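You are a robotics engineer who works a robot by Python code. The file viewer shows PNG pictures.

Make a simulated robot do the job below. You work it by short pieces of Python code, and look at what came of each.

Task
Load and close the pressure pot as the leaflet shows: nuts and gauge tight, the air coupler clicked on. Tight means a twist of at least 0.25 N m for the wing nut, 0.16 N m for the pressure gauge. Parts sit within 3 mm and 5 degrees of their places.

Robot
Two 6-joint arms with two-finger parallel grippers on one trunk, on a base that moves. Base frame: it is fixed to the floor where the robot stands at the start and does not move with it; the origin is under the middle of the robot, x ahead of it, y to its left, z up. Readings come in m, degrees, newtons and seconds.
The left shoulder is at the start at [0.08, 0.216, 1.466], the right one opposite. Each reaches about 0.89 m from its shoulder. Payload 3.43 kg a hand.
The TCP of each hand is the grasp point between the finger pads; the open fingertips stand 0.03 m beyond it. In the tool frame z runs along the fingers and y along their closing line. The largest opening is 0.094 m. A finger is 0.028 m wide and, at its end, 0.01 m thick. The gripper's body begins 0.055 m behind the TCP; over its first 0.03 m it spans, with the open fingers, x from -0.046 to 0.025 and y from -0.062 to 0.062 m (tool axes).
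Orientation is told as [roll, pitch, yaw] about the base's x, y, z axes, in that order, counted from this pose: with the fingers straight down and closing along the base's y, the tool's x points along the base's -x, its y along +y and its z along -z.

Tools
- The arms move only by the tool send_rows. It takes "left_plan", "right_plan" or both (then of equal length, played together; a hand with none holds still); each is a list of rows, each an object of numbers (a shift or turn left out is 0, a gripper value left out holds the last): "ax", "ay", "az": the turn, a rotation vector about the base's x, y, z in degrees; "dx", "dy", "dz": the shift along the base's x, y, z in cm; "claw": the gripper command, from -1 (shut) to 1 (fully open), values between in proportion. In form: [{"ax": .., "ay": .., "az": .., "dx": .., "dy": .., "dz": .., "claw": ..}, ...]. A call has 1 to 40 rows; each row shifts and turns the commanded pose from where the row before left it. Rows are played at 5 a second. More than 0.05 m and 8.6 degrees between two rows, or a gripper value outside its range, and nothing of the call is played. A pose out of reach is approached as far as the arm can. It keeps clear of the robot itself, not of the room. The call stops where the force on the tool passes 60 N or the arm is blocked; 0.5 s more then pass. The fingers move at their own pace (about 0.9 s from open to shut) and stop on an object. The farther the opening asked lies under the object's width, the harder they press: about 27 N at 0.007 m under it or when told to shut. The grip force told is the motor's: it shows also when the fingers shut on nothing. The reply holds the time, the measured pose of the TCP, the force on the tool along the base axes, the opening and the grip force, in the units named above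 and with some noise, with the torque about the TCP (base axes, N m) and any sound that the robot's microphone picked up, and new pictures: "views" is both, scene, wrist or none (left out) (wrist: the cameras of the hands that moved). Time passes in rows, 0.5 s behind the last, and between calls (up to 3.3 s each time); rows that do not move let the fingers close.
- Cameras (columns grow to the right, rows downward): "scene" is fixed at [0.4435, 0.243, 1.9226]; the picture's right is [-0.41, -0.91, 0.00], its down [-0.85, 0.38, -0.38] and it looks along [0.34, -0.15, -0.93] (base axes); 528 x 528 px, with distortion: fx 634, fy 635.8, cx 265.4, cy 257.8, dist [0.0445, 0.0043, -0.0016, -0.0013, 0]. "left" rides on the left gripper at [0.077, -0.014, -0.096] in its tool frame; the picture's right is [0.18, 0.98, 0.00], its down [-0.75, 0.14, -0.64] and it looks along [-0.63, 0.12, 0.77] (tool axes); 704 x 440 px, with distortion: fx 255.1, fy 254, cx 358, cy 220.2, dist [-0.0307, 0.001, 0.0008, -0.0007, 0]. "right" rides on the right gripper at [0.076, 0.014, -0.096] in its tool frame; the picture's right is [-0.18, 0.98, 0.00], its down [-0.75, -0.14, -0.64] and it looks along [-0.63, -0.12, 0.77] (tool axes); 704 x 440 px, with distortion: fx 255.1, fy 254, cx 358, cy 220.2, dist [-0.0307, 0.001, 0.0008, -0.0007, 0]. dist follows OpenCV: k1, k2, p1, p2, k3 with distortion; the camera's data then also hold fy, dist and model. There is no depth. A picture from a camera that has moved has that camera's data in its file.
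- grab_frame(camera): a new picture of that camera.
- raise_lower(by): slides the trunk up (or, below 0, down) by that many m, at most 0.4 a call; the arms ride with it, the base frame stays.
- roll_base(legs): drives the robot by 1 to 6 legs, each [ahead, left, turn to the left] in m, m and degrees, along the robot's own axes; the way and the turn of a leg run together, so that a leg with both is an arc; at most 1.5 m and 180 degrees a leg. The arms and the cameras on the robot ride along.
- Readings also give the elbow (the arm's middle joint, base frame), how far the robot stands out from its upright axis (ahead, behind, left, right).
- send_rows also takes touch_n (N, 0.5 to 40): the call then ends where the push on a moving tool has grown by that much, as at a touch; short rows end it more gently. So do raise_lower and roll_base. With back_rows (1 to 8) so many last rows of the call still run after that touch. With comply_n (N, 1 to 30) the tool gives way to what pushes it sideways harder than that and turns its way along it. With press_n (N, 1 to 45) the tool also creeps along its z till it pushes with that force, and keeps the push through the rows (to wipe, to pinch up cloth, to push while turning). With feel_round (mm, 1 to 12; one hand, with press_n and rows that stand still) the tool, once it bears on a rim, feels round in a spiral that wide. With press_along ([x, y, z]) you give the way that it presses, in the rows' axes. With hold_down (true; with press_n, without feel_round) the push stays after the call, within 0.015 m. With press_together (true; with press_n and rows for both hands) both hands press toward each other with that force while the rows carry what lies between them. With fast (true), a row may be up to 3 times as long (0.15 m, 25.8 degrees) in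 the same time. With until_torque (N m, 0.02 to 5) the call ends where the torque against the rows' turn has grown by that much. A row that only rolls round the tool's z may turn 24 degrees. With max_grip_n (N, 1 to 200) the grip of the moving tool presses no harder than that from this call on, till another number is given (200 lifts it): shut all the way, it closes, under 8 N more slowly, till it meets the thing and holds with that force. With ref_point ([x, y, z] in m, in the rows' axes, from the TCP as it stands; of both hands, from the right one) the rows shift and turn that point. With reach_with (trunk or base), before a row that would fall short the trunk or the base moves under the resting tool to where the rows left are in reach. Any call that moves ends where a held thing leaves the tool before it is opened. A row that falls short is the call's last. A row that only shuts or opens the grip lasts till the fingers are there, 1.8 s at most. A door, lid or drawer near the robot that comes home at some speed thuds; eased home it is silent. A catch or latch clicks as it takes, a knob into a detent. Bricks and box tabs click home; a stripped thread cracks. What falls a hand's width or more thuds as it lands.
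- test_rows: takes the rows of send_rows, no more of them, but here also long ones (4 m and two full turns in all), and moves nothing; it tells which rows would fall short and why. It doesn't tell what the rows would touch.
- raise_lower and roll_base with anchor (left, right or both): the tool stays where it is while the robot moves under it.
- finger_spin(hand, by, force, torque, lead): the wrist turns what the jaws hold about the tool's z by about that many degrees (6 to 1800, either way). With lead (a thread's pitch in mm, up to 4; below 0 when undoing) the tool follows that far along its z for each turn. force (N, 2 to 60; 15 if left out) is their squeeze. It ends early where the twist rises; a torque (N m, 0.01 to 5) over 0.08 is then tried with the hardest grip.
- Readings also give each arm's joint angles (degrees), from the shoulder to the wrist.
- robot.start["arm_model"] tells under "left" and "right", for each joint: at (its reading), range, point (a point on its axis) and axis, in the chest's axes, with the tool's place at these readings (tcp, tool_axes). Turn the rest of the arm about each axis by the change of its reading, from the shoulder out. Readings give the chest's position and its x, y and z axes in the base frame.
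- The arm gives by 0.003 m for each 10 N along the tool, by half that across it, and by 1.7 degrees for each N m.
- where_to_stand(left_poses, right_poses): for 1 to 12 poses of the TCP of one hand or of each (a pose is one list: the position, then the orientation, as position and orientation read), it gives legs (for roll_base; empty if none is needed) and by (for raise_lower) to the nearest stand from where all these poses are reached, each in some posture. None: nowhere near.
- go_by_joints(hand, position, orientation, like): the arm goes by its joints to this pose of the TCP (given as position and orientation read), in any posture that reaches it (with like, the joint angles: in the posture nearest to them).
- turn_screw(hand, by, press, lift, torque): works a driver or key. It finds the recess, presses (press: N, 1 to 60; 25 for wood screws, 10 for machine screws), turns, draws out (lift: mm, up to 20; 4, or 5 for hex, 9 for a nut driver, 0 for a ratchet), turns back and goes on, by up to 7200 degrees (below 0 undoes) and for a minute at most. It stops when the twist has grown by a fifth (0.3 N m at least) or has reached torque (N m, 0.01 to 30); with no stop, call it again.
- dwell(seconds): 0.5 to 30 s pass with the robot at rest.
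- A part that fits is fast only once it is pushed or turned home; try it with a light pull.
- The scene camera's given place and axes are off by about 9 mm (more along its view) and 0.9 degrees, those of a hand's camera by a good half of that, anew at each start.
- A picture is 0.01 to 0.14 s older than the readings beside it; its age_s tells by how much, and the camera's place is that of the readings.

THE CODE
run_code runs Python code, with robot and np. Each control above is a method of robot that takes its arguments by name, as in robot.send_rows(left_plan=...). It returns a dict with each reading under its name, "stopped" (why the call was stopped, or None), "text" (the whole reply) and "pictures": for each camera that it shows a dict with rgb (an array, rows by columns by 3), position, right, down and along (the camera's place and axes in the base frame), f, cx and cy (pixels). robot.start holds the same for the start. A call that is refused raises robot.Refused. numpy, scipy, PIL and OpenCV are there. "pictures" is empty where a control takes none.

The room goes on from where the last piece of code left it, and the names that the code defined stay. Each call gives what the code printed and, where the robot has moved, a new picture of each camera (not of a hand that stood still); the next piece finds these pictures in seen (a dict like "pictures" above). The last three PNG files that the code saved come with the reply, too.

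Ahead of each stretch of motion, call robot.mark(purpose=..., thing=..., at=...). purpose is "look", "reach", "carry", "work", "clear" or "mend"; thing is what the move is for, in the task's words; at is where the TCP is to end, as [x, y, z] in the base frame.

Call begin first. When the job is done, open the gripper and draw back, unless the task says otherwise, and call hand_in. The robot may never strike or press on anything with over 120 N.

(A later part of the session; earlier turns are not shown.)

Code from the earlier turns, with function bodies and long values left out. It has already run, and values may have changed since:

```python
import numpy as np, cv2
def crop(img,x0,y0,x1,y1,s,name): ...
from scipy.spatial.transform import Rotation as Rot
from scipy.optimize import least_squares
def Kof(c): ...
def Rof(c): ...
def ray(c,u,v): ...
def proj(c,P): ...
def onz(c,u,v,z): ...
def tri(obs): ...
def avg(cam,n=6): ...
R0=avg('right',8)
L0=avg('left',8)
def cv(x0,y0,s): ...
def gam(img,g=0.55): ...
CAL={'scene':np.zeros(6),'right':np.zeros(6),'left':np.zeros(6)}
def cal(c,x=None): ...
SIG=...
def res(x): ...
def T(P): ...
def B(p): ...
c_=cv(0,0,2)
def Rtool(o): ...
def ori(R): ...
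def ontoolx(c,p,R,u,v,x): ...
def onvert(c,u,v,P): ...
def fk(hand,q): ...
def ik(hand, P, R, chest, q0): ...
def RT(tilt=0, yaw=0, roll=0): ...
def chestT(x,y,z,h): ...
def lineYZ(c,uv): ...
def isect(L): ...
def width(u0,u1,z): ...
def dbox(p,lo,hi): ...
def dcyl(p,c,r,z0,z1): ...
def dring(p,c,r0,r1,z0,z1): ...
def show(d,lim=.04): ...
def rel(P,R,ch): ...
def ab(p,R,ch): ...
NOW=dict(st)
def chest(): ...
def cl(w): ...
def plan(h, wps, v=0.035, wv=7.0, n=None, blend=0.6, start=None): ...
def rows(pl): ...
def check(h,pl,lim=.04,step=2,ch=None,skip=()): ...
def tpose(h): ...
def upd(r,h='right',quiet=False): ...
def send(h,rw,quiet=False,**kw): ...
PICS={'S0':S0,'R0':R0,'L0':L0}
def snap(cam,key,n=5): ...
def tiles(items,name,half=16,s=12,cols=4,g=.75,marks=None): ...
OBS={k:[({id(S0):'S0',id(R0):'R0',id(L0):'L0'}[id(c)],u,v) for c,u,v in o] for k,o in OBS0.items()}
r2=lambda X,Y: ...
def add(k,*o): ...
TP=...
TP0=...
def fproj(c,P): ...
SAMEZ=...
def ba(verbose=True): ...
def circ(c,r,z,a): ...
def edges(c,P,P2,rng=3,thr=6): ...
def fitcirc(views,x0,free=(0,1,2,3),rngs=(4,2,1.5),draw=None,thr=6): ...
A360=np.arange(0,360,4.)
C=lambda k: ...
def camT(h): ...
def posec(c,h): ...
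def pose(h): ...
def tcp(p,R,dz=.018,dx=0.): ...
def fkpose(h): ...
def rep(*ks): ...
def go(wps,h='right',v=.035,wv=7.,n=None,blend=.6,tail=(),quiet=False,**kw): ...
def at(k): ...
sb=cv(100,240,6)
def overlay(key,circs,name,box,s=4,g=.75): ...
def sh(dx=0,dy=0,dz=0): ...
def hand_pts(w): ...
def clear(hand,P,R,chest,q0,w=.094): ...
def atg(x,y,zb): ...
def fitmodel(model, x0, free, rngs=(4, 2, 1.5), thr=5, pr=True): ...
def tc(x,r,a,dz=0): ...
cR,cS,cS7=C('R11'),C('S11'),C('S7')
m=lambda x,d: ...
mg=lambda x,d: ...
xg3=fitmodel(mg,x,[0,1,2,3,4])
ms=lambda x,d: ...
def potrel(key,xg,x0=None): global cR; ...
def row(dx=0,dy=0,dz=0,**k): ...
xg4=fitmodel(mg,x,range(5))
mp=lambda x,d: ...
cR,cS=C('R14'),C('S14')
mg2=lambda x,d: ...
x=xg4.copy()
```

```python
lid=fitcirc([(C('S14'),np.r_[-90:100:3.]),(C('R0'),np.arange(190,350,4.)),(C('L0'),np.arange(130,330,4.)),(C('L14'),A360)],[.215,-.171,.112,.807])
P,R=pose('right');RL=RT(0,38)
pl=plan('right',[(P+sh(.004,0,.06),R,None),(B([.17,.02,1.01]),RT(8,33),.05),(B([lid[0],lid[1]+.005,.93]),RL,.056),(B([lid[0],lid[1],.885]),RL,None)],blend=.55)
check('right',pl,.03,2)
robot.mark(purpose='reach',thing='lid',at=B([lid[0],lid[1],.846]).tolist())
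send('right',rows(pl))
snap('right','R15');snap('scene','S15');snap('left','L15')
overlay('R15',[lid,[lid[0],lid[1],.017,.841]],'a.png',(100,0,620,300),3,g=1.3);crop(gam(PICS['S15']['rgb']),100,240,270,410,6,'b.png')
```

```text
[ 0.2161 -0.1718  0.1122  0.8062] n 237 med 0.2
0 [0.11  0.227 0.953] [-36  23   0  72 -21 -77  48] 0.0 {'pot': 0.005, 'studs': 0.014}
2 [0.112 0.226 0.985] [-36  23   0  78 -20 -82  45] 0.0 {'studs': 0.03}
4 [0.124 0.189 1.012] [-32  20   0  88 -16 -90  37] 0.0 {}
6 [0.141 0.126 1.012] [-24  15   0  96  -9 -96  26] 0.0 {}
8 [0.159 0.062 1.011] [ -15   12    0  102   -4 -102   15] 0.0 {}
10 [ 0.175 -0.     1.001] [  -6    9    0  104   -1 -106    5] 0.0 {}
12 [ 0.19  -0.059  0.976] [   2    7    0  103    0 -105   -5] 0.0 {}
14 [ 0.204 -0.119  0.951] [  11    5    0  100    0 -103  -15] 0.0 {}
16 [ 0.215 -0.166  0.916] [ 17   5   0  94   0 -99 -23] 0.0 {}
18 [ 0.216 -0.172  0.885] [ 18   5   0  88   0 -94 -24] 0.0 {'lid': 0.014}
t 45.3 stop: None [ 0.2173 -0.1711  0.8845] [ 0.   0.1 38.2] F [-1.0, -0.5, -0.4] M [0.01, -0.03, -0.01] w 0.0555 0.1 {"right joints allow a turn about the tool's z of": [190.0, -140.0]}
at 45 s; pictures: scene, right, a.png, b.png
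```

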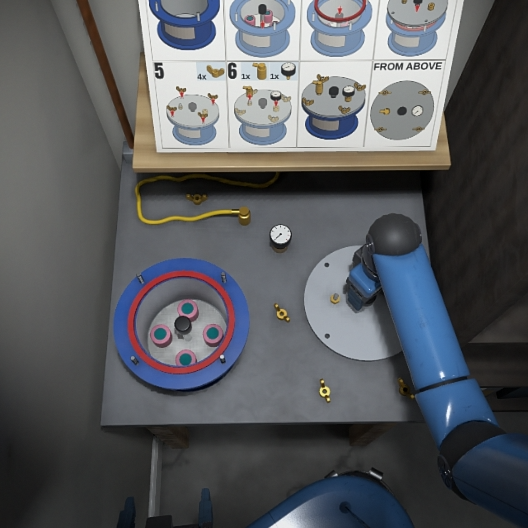

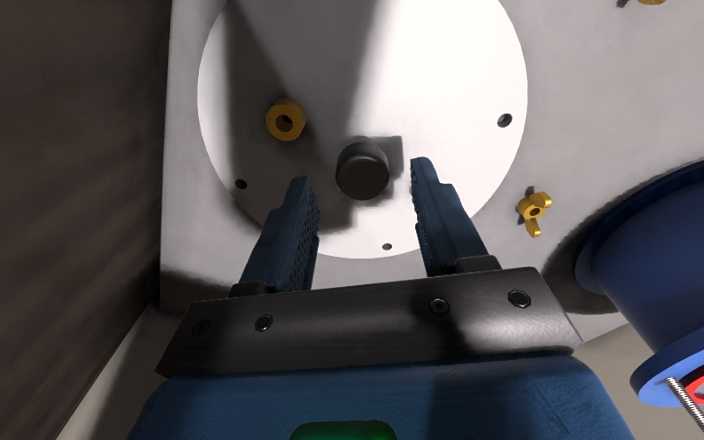

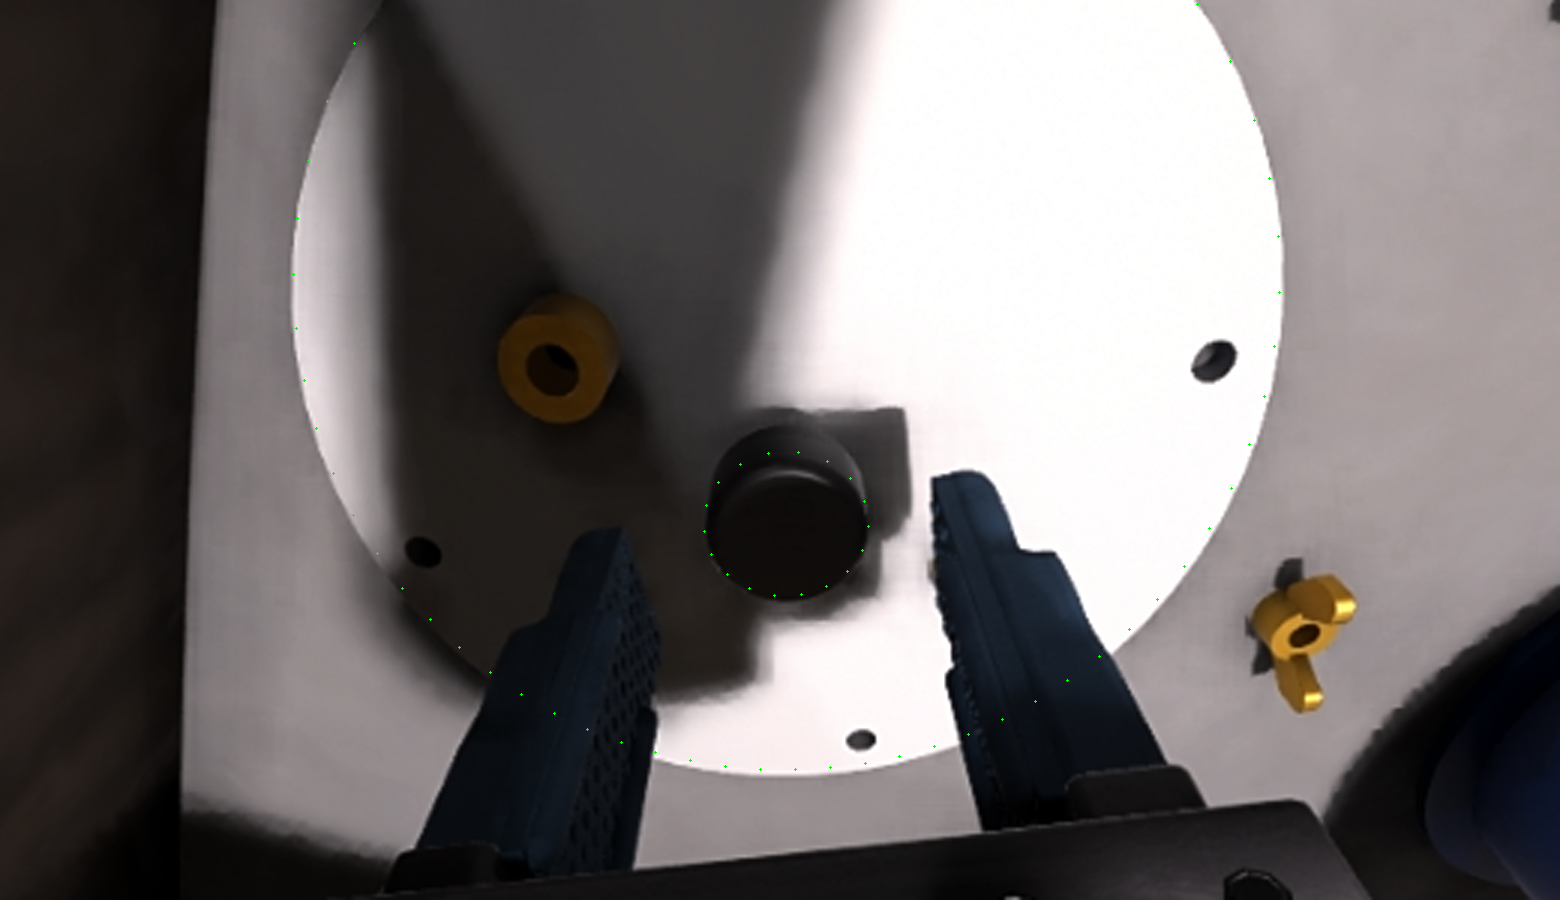

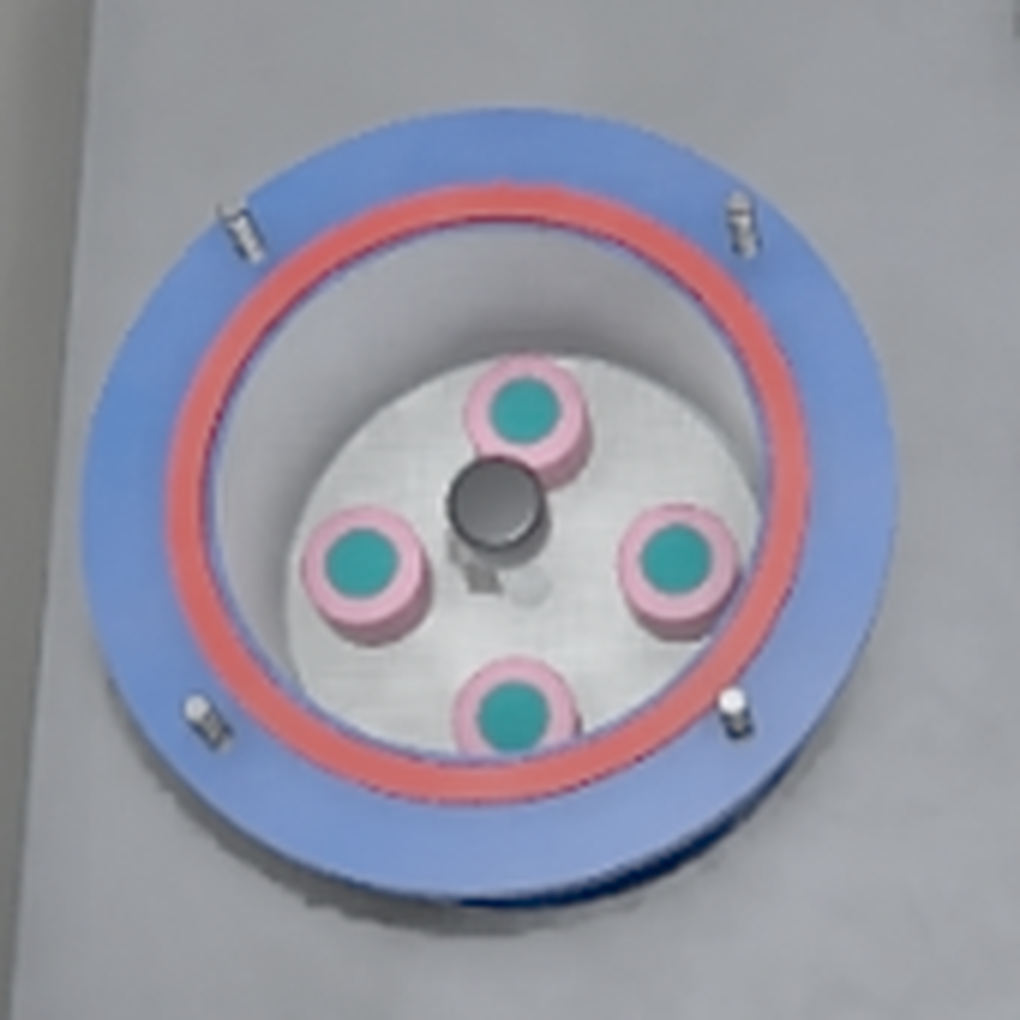

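```python
q=cv(100,0,3)
for k,p in dict(hFL=(1214,361),hBL=(861,740),hBR=(423,552),boss=(553,370),nutC=(1304,635)).items(): add(k,('R15',q(*p)))
q=cv(0,0,3);add('studFL',('R14',q(1106,560)),('R12',q(1098,534)));add('studBR',('R14',q(436,808)),('R12',q(432,796)))
from scipy.sparse import lil_matrix
DP={}
def ba(verbose=False):
    names=list(OBS);tn=list(TP0);cams=['scene','right','left']
    byp={}
    for i,k in enumerate(names):
        for p,u,v in OBS[k]: byp.setdefault(p,[]).append((i,u,v))
    byp={p:np.array(v) for p,v in byp.items()};hp=[p for p in byp if p[0]!='S'];n0=36+6*len(hp)
    def res(x):
        Cc=dict(zip(cams,x[:18].reshape(3,6)));r=[Cc[k]/SIG[k] for k in Cc];tp=dict(zip(tn,x[18:36].reshape(-1,3)));P=x[n0:].reshape(-1,3)
        D=x[36:n0].reshape(-1,6);r.append((D/np.r_[[.0005]*3,np.radians([.1]*3)]).ravel());D=dict(zip(hp,D))
        for p,a in byp.items(): c=PICS[p];r.append(((fproj(cal(c,Cc[c['name']]+D.get(p,0)),P[a[:,0].astype(int)])-a[:,1:])/.3).ravel())
        for j,c in((2,R0),(3,L0)):
            Q=np.array([tp[t[0]]*[1,t[1],1] for t in TP])@c['Rt'].T+c['tcp'];r.append(((fproj(cal(c,Cc[c['name']]),Q)-[c_(*t[j]) for t in TP])/.8).ravel())
        r.append(np.array([tp['rt'][0]-.025,tp['rb'][0]-tp['rt'][0],tp['tf'][0]+tp['tb'][0],tp['tf'][2]-tp['tb'][2],(tp['tf'][2]-.03),tp['tf'][1]-.047,tp['tb'][1]-.047])/.0007)
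        for g in SAMEZ: z=P[[names.index(k) for k in g],2];r.append((z-z.mean())/.0002)
        return np.concatenate(r)
    x0=np.r_[np.concatenate([CAL[k] for k in cams]),np.ravel(list(TP0.values())),np.zeros(6*len(hp)),np.concatenate([tri([(cal(PICS[p]),u,v) for p,u,v in OBS[k]])[0] for k in names])]
    s=least_squares(res,x0,loss='soft_l1',f_scale=1.5,x_scale=.01,max_nfev=25)
    for i,k in enumerate(cams): CAL[k]=s.x[6*i:6*i+6];print(k,(CAL[k][:3]*1000).round(1),np.degrees(CAL[k][3:]).round(2))
    for p,d in zip(hp,s.x[36:n0].reshape(-1,6)): DP[p]=d;print(p,(d[:3]*1000).round(1),np.degrees(d[3:]).round(2),end='; ')
    print();return dict(zip(names,s.x[n0:].reshape(-1,3)))
PW=ba();rep('studFL','studBR','studFR','studBL','hFL','hBR','hFR','hBL','boss','plug','nutA','nutB','nutC')
def sq(ks):
    p=np.array([T(PW[k]) for k in ks]);c=p.mean(0);d=p-c;a=np.degrees(np.arctan2(d[:,1],d[:,0]))%90-45;return c.round(4),a.mean().round(2),np.linalg.norm(d[:,:2],axis=1).round(4)
print(sq(['studFL','studBR','studFR','studBL']),sq(['hFL','hBR','hFR','hBL']))
print(T(NOW['right_position']).round(4),T(pose('right')[0]).round(4),T(fkpose('right')[0]).round(4),NOW['right_orientation'],ori(pose('right')[1]).round(2),ori(fkpose('right')[1]).round(2))
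fitcirc([(C('R15'),np.r_[20:60:3.,95:170:3.,265:300:3.])],[.216,-.1718,.112,.807],free=(0,1,3))
```

```text
scene [ 1.  -5.4 -9.2] [ 0.01 -0.02 -0.9 ]
right [-1.9 -2.5 -1.2] [ 0.04 -0.14 -0.39]
left [-2.5 -4.8  0.1] [ 0.04 -0.15  0.09]
R0 [0.9 0.2 0.3] [-0.01  0.04 -0.07]; L0 [-0.4  0.2 -0.4] [-0.   -0.05 -0.09]; L2 [-0.4  0.2  0.4] [0.   0.01 0.01]; R5 [0.7 0.1 0. ] [0.01 0.01 0.06]; R15 [ 0.  -0.6 -0.6] [ 0.07  0.04 -0.02]; R11 [ 1.   0.1 -0.6] [-0.06 -0.01 -0.06]; R14 [ 0.2 -0.   0. ] [-0.01  0.02 -0.02]; R12 [-0.2 -0.7  0.6] [0.11 0.06 0.07]; R3 [-0.4  0.2  0.2] [-0.03 -0.06  0.  ]; R6 [ 0.2 -0.3  0.1] [-0.02 -0.02 -0.11]; R2 [-0.3 -0.1  0.1] [-0.1  -0.03  0.05]; R1 [-0.   0.2 -0.3] [0.03 0.03 0.04]; L5 [-0.4 -0.3 -0. ] [ 0.08 -0.09  0.04]; 
studFL [0.0783 0.222  0.952 ] L2[-0.9  0.4] R6[ 0.5 -1.9] R11[2.4 0.1] S7[ 0.1 -0.1] R14[ 0.6 -0. ] R12[-0.3 -1.9]
studBR [0.217  0.0832 0.9516] S0[0.  0.2] R0[1.  0.7] L2[-0.4 -0. ] R11[0.4 0.9] R14[0.5 0.1] R12[ 0.9 -2. ]
studFR [0.0782 0.083  0.9518] L2[-0.1  0.2] S0[ 0.  -0.1] R6[ 1.  -0.4]
studBL [0.2162 0.2231 0.9519] L2[-0.2 -0.3] S0[-0.1 -0. ]
hFL [ 0.1498 -0.0992  0.8081] S0[-0.1 -0.1] L0[-0.9  0.1] L2[0.1 0.3] R15[ 0.9 -1.7]
hBR [ 0.2831 -0.2439  0.8081] S0[ 0.1 -0. ] R0[0.6 0. ] L0[-0.9  0.6] L2[-0.   0.1] R5[ 0.7 -0.2] R15[-0.  -1.2]
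hFR [ 0.144 -0.238  0.808] S0[ 0.  -0.1] R0[0.9 0.2] L0[-1.4  0.5] L2[0.3 0.1]
hBL [ 0.2889 -0.105   0.8081] S0[ 0.1 -0. ] R0[0.6 0.1] L2[-0.  -0.1] R5[ 0.7 -0.3] R15[ 0.3 -0.8]
boss [ 0.2139 -0.2264  0.8243] S0[0.  0.2] R0[0.8 0. ] L0[-0.8  1.2] L2[0.2 0.2] R15[-0.3 -1.9]
plug [ 0.2193 -0.1166  0.8319] S0[-0.1  0.4] R0[0.7 0.7] L0[-0.8  0.7] L2[ 0.  -0.9]
nutA [ 0.0516 -0.2317  0.81  ] S0[-0.2 -0.1] R0[0.7 0.3] L0[-1.1  0.5] L2[-0.3  0.4]
nutB [ 0.0491 -0.0899  0.81  ] S0[-0.1 -0. ] R0[0.8 0.1] L0[-1.   0.3] L2[0.  0.3]
nutC [ 0.1919 -0.0177  0.8101] S0[ 0.3 -0.3] L2[0.1 0.3] R6[ 0. -0.] R15[ 0.9 -1.2]
(array([0.1474, 0.1528, 0.9518]), np.float64(0.2), array([0.0978, 0.0984, 0.0983, 0.0983])) (array([ 0.2165, -0.1715,  0.8081]), np.float64(-2.39), array([0.0983, 0.0983, 0.0983, 0.0984]))
[ 0.2155 -0.171   0.8847] [ 0.2173 -0.1711  0.8845] [ 0.2159 -0.1707  0.8847] [0.1, 0.1, 15.5] [ 0.01  0.05 15.49] [ 0.04  0.07 15.52]
[ 0.2176 -0.1712  0.112   0.8082] n 51 med 0.1
at 45 s; pictures: none, as the robot has not moved
```

```python
def pose(h):
    a=posec(robot.grab_frame(camera=h)['pictures'][h],h);b=(np.array(NOW[h+'_position'],float),Rtool(NOW[h+'_orientation']));f=fkpose(h)
    return .28*a[0]+.28*b[0]+.44*f[0],Rot.from_matrix([a[1],b[1],f[1]]).mean([.3,.3,.4]).as_matrix()
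def snap(cam,key,n=5):
    c=avg(cam,n);c['name']=cam
    if cam!='scene':
        P,R=pose(cam);p,M=camT(cam);c['tcp'],c['Rt'],c['w']=P,R,NOW[cam+'_grip_width'];c['position']=P+R@p;c['right'],c['down'],c['along']=M@R.T
    PICS[key]=c;return c
go([(B([.2165,-.1714,.846]),RL,.05)],v=.015)
send('right',[dict(claw=-1)])
snap('right','R16');snap('scene','S16')
def blob(c,uv,r=9,dark=True):
    u0,v0=int(round(uv[0])),int(round(uv[1]));p=c['rgb'][v0-r:v0+r+1,u0-r:u0+r+1].astype(float).mean(2)
    p=cv2.resize(p,None,fx=8,fy=8,interpolation=cv2.INTER_CUBIC);bg=np.median(np.r_[p[0],p[-1],p[:,0],p[:,-1]]);m=(p<(bg*.65+p.min()*.35)).astype(np.uint8)
    cs,_=cv2.findContours(m,cv2.RETR_EXTERNAL,cv2.CHAIN_APPROX_NONE);e=cv2.fitEllipse(cv2.convexHull(max(cs,key=cv2.contourArea)))
    return np.array([u0-r+(e[0][0]+.5)/8-.5,v0-r+(e[0][1]+.5)/8-.5]),np.array(e[1])/8
def lidmodel(c,arc,holes):
    def m(x,d):
        out=[(c,tc(x,.112,arc+d))]
        for a in holes:
            h=T(tc(x,.098,np.array([a+np.degrees(x[5])]))[0]);out.append((c,circ(h,x[6],h[2],np.arange(0,360,20.)+d*4)))
        return out
    return m
xl=fitmodel(lidmodel(C('R16'),np.r_[25:50:3.,95:165:3.,268:300:3.],[135,315,45]),[.2165,-.1715,.808,0,0,np.radians(-2.4),.0047],range(7),rngs=(3,2,1.5),thr=3)
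crop(gam(PICS['R16']['rgb'],1.),100,0,620,320,3,'a.png')
```

```text
t 46.7 stop: None [ 0.2158 -0.1712  0.8458] [-0.1 -0.  38.2] F [-0.1, 0.3, -0.6] M [-0.02, -0.03, 0.02] w 0.0504 0.0 {"right joints allow a turn about the tool's z of": [190.0, -140.0]}
t 48.1 stop: None [ 0.2157 -0.171   0.8455] [-0.1 -0.  38.2] F [0.1, 0.3, 0.3] M [0.04, 0.01, 0.03] w 0.0334 27.4 {'left_mean force': [-0.09, 0.18, -0.05], 'right_mean force': [-0.19, 0.89, 0.02], "right joints allow a turn about the tool's z of": [190.0, -140.0]}
[ 0.2154 -0.1711  0.8083  0.0061 -0.0037 -0.045   0.0046] [(35, 0.1), (18, 0.19), (18, 0.11), (18, 0.2)]
at 48 s; pictures: scene, right, a.png
```

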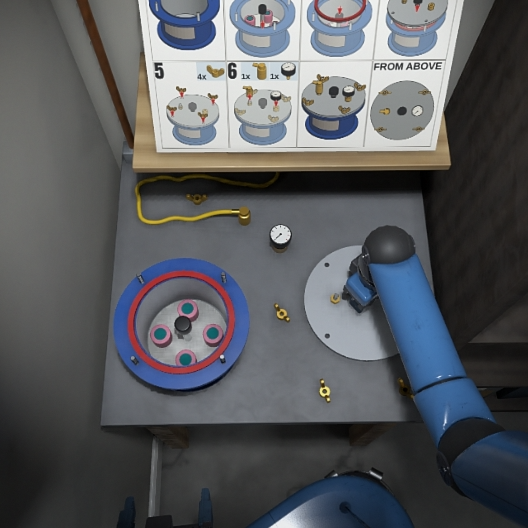

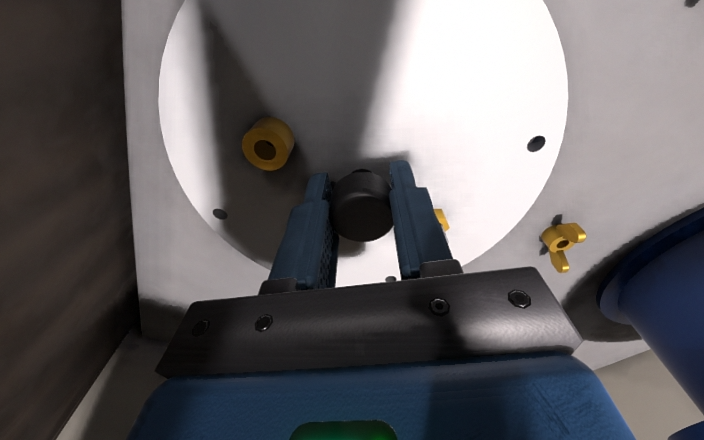

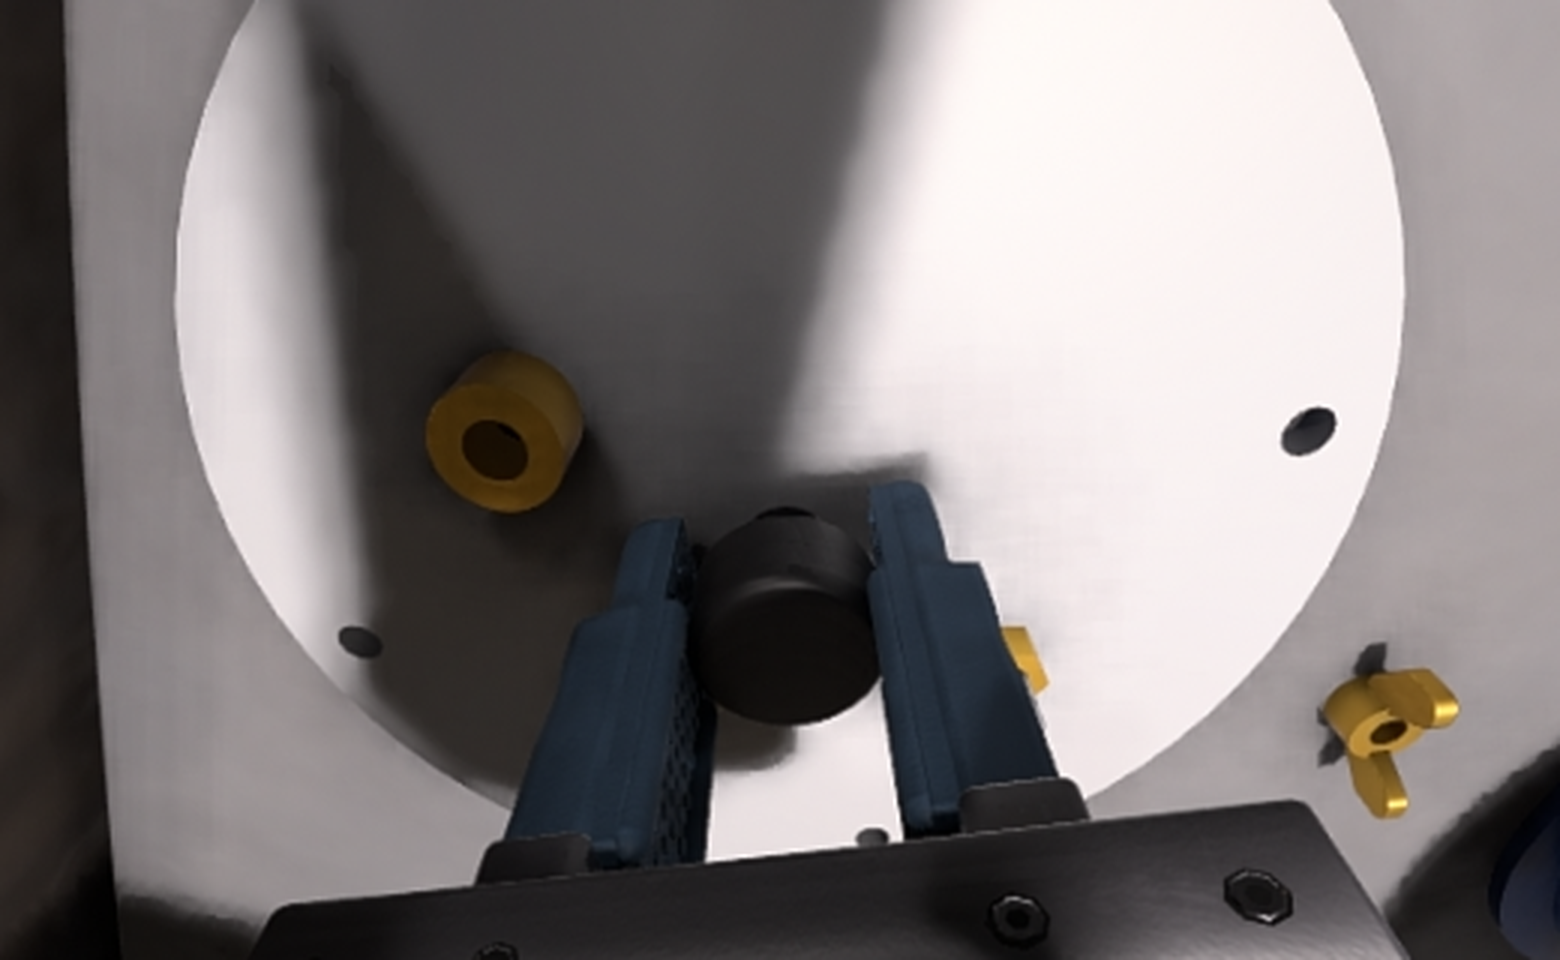

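```python
Pg,Rg=pose('right');Rz=lambda a:Rot.from_euler('z',a,degrees=True).as_matrix()
RL2=Rz(2.65)@Rg
pl=plan('right',[(Pg+sh(0,.004,.06),Rg,None),(B([.21,-.085,1.0]),Rz(.8)@Rg,None),(B([.19,.0,1.022]),Rz(1.5)@Rg,None),(B([.1475,.1528,1.012]),RL2,None)],v=.024,blend=.7)
check('right',pl,.03,2)
t=robot.test_rows(right_plan=rows(pl))['text'];print(t)
if 'every row' in t:
    robot.mark(purpose='carry',thing='lid',at=B([.1475,.1528,.97]).tolist())
    send('right',rows(pl))
    snap('right','R17');snap('scene','S17');snap('left','L17')
    crop(gam(PICS['R17']['rgb'],1.),100,0,620,320,3,'a.png');crop(gam(PICS['S17']['rgb']),100,240,270,410,6,'b.png');crop(gam(PICS['L17']['rgb'],.8),255,150,435,280,7,'c.png')
```

```text
0 [ 0.216 -0.171  0.845] [ 18   6   0  80   0 -86 -24] 0.0 {'table': 0.02, 'lid': -0.019}
2 [ 0.216 -0.169  0.868] [ 18   5   0  85   0 -90 -24] 0.0 {'lid': -0.003}
4 [ 0.215 -0.16   0.911] [ 17   5   0  93   0 -98 -23] 0.0 {}
6 [ 0.213 -0.132  0.946] [  13    7    0   97    0 -104  -19] 0.0 {}
8 [ 0.211 -0.101  0.981] [   9    9    0  100    0 -110  -15] 0.0 {}
10 [ 0.205 -0.066  1.005] [   4   12    0  101    0 -113  -11] 0.0 {}
12 [ 0.195 -0.023  1.016] [  -2   14    0  100    0 -114   -5] 0.0 {}
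14 [0.184 0.021 1.02 ] [  -7   17    0   97    0 -114    0] 0.0 {}
16 [0.172 0.065 1.018] [ -13   20    0   92    0 -112    4] 0.0 {}
18 [0.16  0.109 1.015] [ -17   24    0   86    0 -110    9] 0.0 {}
20 [0.149 0.147 1.012] [ -21   28    0   79    0 -107   12] 0.0 {}
21 [0.147 0.153 1.012] [ -21   28    0   78    0 -106   13] 0.0 {}
every row is in reach
t 53.5 stop: None [0.1476 0.1515 1.0127] [ 0.  -0.  40.6] F [-0.2, -0.1, -11.1] M [0.02, -0.01, -0.01] w 0.0334 27.1 {"right joints allow a turn about the tool's z of": [160.0, -180.0]}
at 53 s; pictures: scene, right, a.png, b.png, c.png
```

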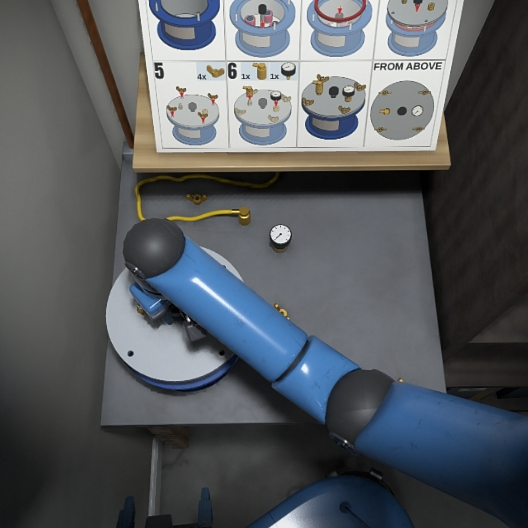

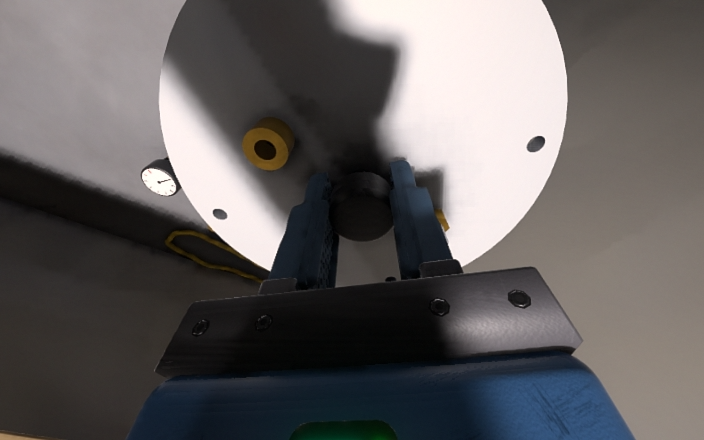

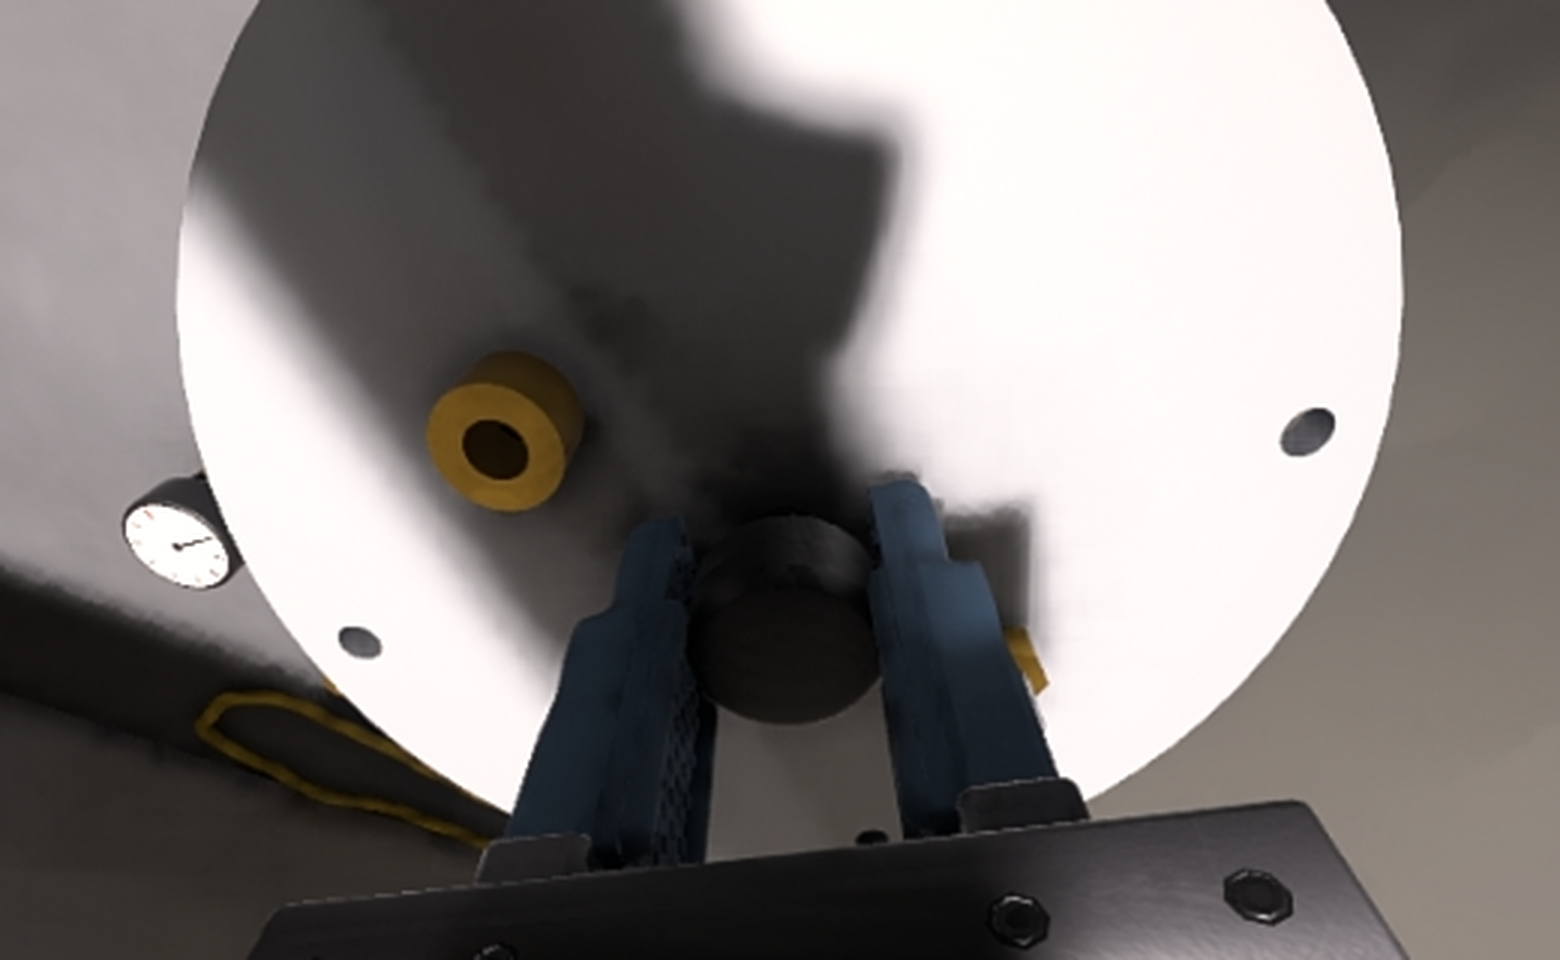

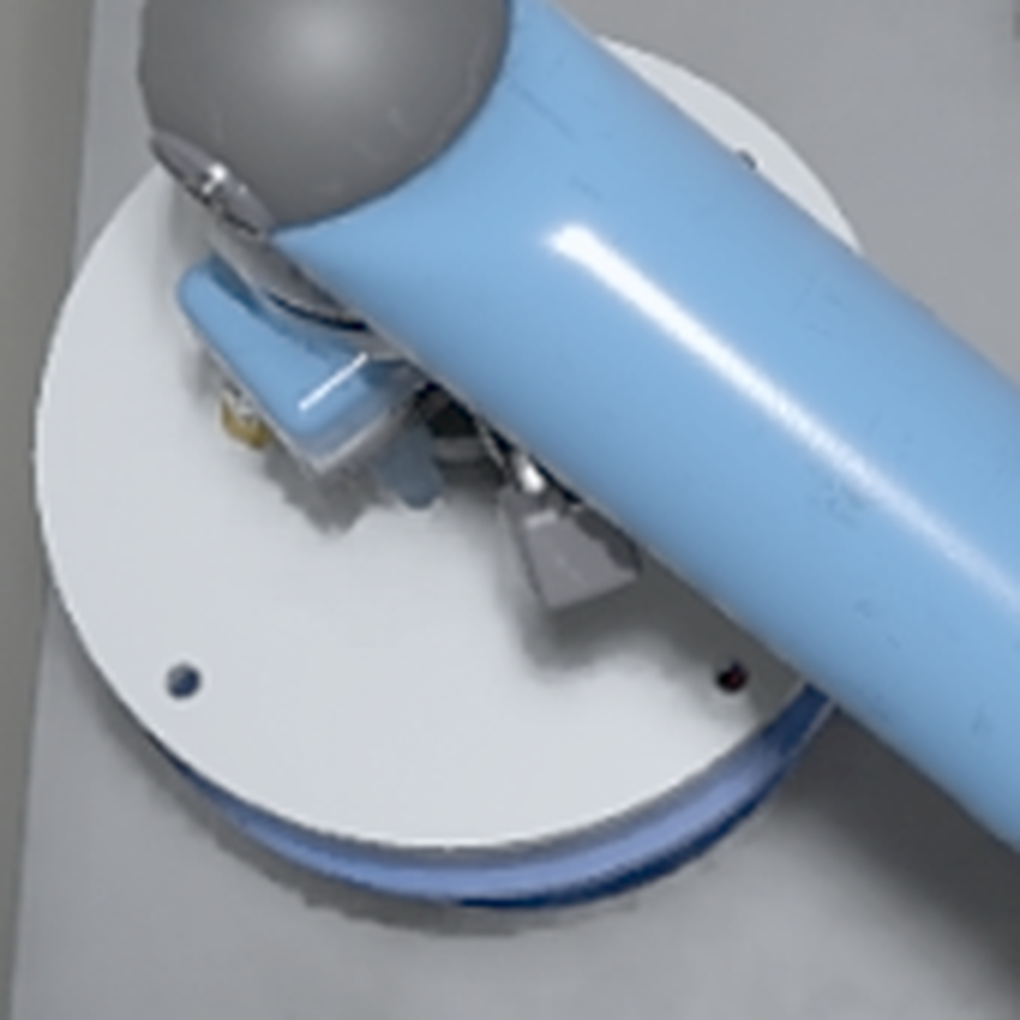

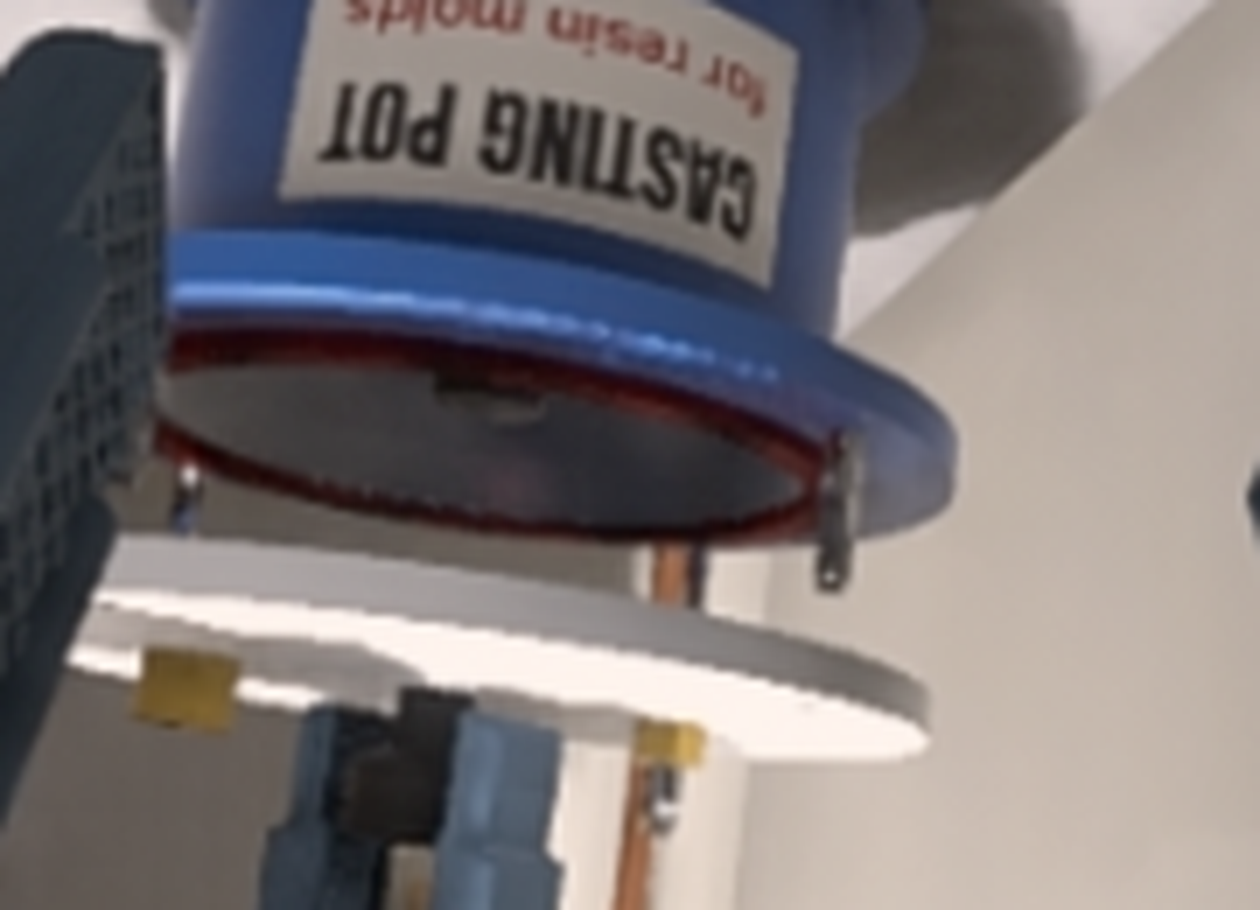

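```python
cS=C('S17');c15=C('S15')
xr=fitmodel(lidmodel(C('R17'),np.r_[25:50:3.,95:165:3.,268:300:3.],[135,315]),[.1473,.1515,.975,0,0,0,.0046],range(6),rngs=(3,2,1.5),thr=3)
xs=fitmodel(lidmodel(cS,np.r_[-50:-22:2.,50:110:3.,135:195:3.],[135,225]),[.1473,.1515,.975,0,0,0,.0046],[0,1,5,6],rngs=(2,1.5,1),thr=3);print(np.degrees([xr[5],xs[5]]))
fitcirc([(c15,np.r_[-50:130:3.,170:250:3.])],[.1467,.153,.112,.918],free=(0,1,2),rngs=(1.5,1))
it=[]
for k,h in(('studFR',(732,678)),('studFL',(183,681))):
    s=fitcirc([(c15,np.r_[-100:110:10.])],[*T(PW[k])[:2],.0033,.952],free=(0,1),rngs=(1.5,1));hh=fitcirc([(cS,np.r_[0:360:15.])],[*T(onz(cS,*sb(*h),.975))[:2],.0046,.975],free=(0,1),rngs=(1.5,1))
    print(k,((hh-s)[:2]*1000).round(1));it+=[(c15,*fproj(c15,B([s[0],s[1],s[3]]))[0]),(cS,*fproj(cS,B([hh[0],hh[1],hh[3]]))[0])]
tiles(it,'a.png',half=8,s=22)
print('left');fitcirc([(C('L17'),np.r_[60:200:3.])],[.1473,.1515,.112,.975],free=(1,3),rngs=(2,1));fitcirc([(C('L17'),np.r_[60:105:3.,150:200:3.])],[.1473,.1525,.112,.918],free=(1,3),rngs=(2,1))
```

```text
[ 0.1471  0.1516  0.9756  0.0137  0.0019 -0.0054  0.0046] [(35, 0.11), (18, 0.13), (18, 0.09)]
[0.1494 0.1525 0.975  0.     0.     0.0027 0.0043] [(54, 0.2), (18, 0.07), (14, 0.41)]
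[-0.30984434  0.15693682]
[0.1479 0.1531 0.1123 0.918 ] n 87 med 0.09
[0.0783 0.0832 0.0033 0.952 ] n 21 med 0.17
[0.08   0.0824 0.0046 0.975 ] n 20 med 0.25
studFR [ 1.7 -0.8]
[0.0776 0.2226 0.0033 0.952 ] n 21 med 0.15
[0.08   0.2217 0.0046 0.975 ] n 24 med 0.2
studFL [ 2.3 -0.9]
left
[0.1473 0.1507 0.112  0.9758] n 47 med 0.22
[0.1473 0.1531 0.112  0.9182] n 30 med 0.1
at 53 s; pictures: a.png
```

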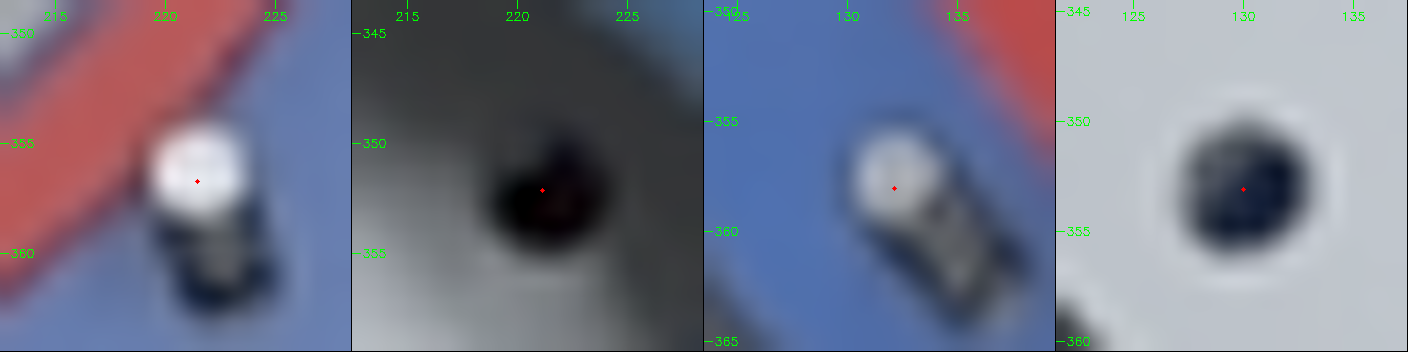

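```python
r=send('right',[row(-.0005,.0006,-.004,az=.12)]*2+[row(dz=-.002)]*5+[row(dz=-.004)]*5+[row(dz=-.002)]*5,touch_n=6)
snap('right','R18');snap('scene','S18');snap('left','L18')
crop(gam(PICS['R18']['rgb'],1.),100,0,620,320,3,'a.png');crop(gam(PICS['S18']['rgb']),100,240,270,410,6,'b.png');crop(gam(PICS['L18']['rgb'],.8),255,150,435,280,7,'c.png')
```

```text
t 57.4 stop: stopped in row 17 (right hand): the force on the tool changed by as much as was asked; the commanded pose now lies on the row's line, as far along as the tool got [0.1464 0.1545 0.9706] [ 0.1  0.2 41.2] F [0.1, 0.2, -9.0] M [-0.03, 0.02, -0.04] w 0.0334 27.0 {"right joints allow a turn about the tool's z of": [160.0, -180.0], 'stopped in row 17 (right hand)': "the force on the tool changed by as much as was asked; the commanded pose now lies on the row's line, as far along as the tool got"}
at 57 s; pictures: scene, right, a.png, b.png, c.png
```

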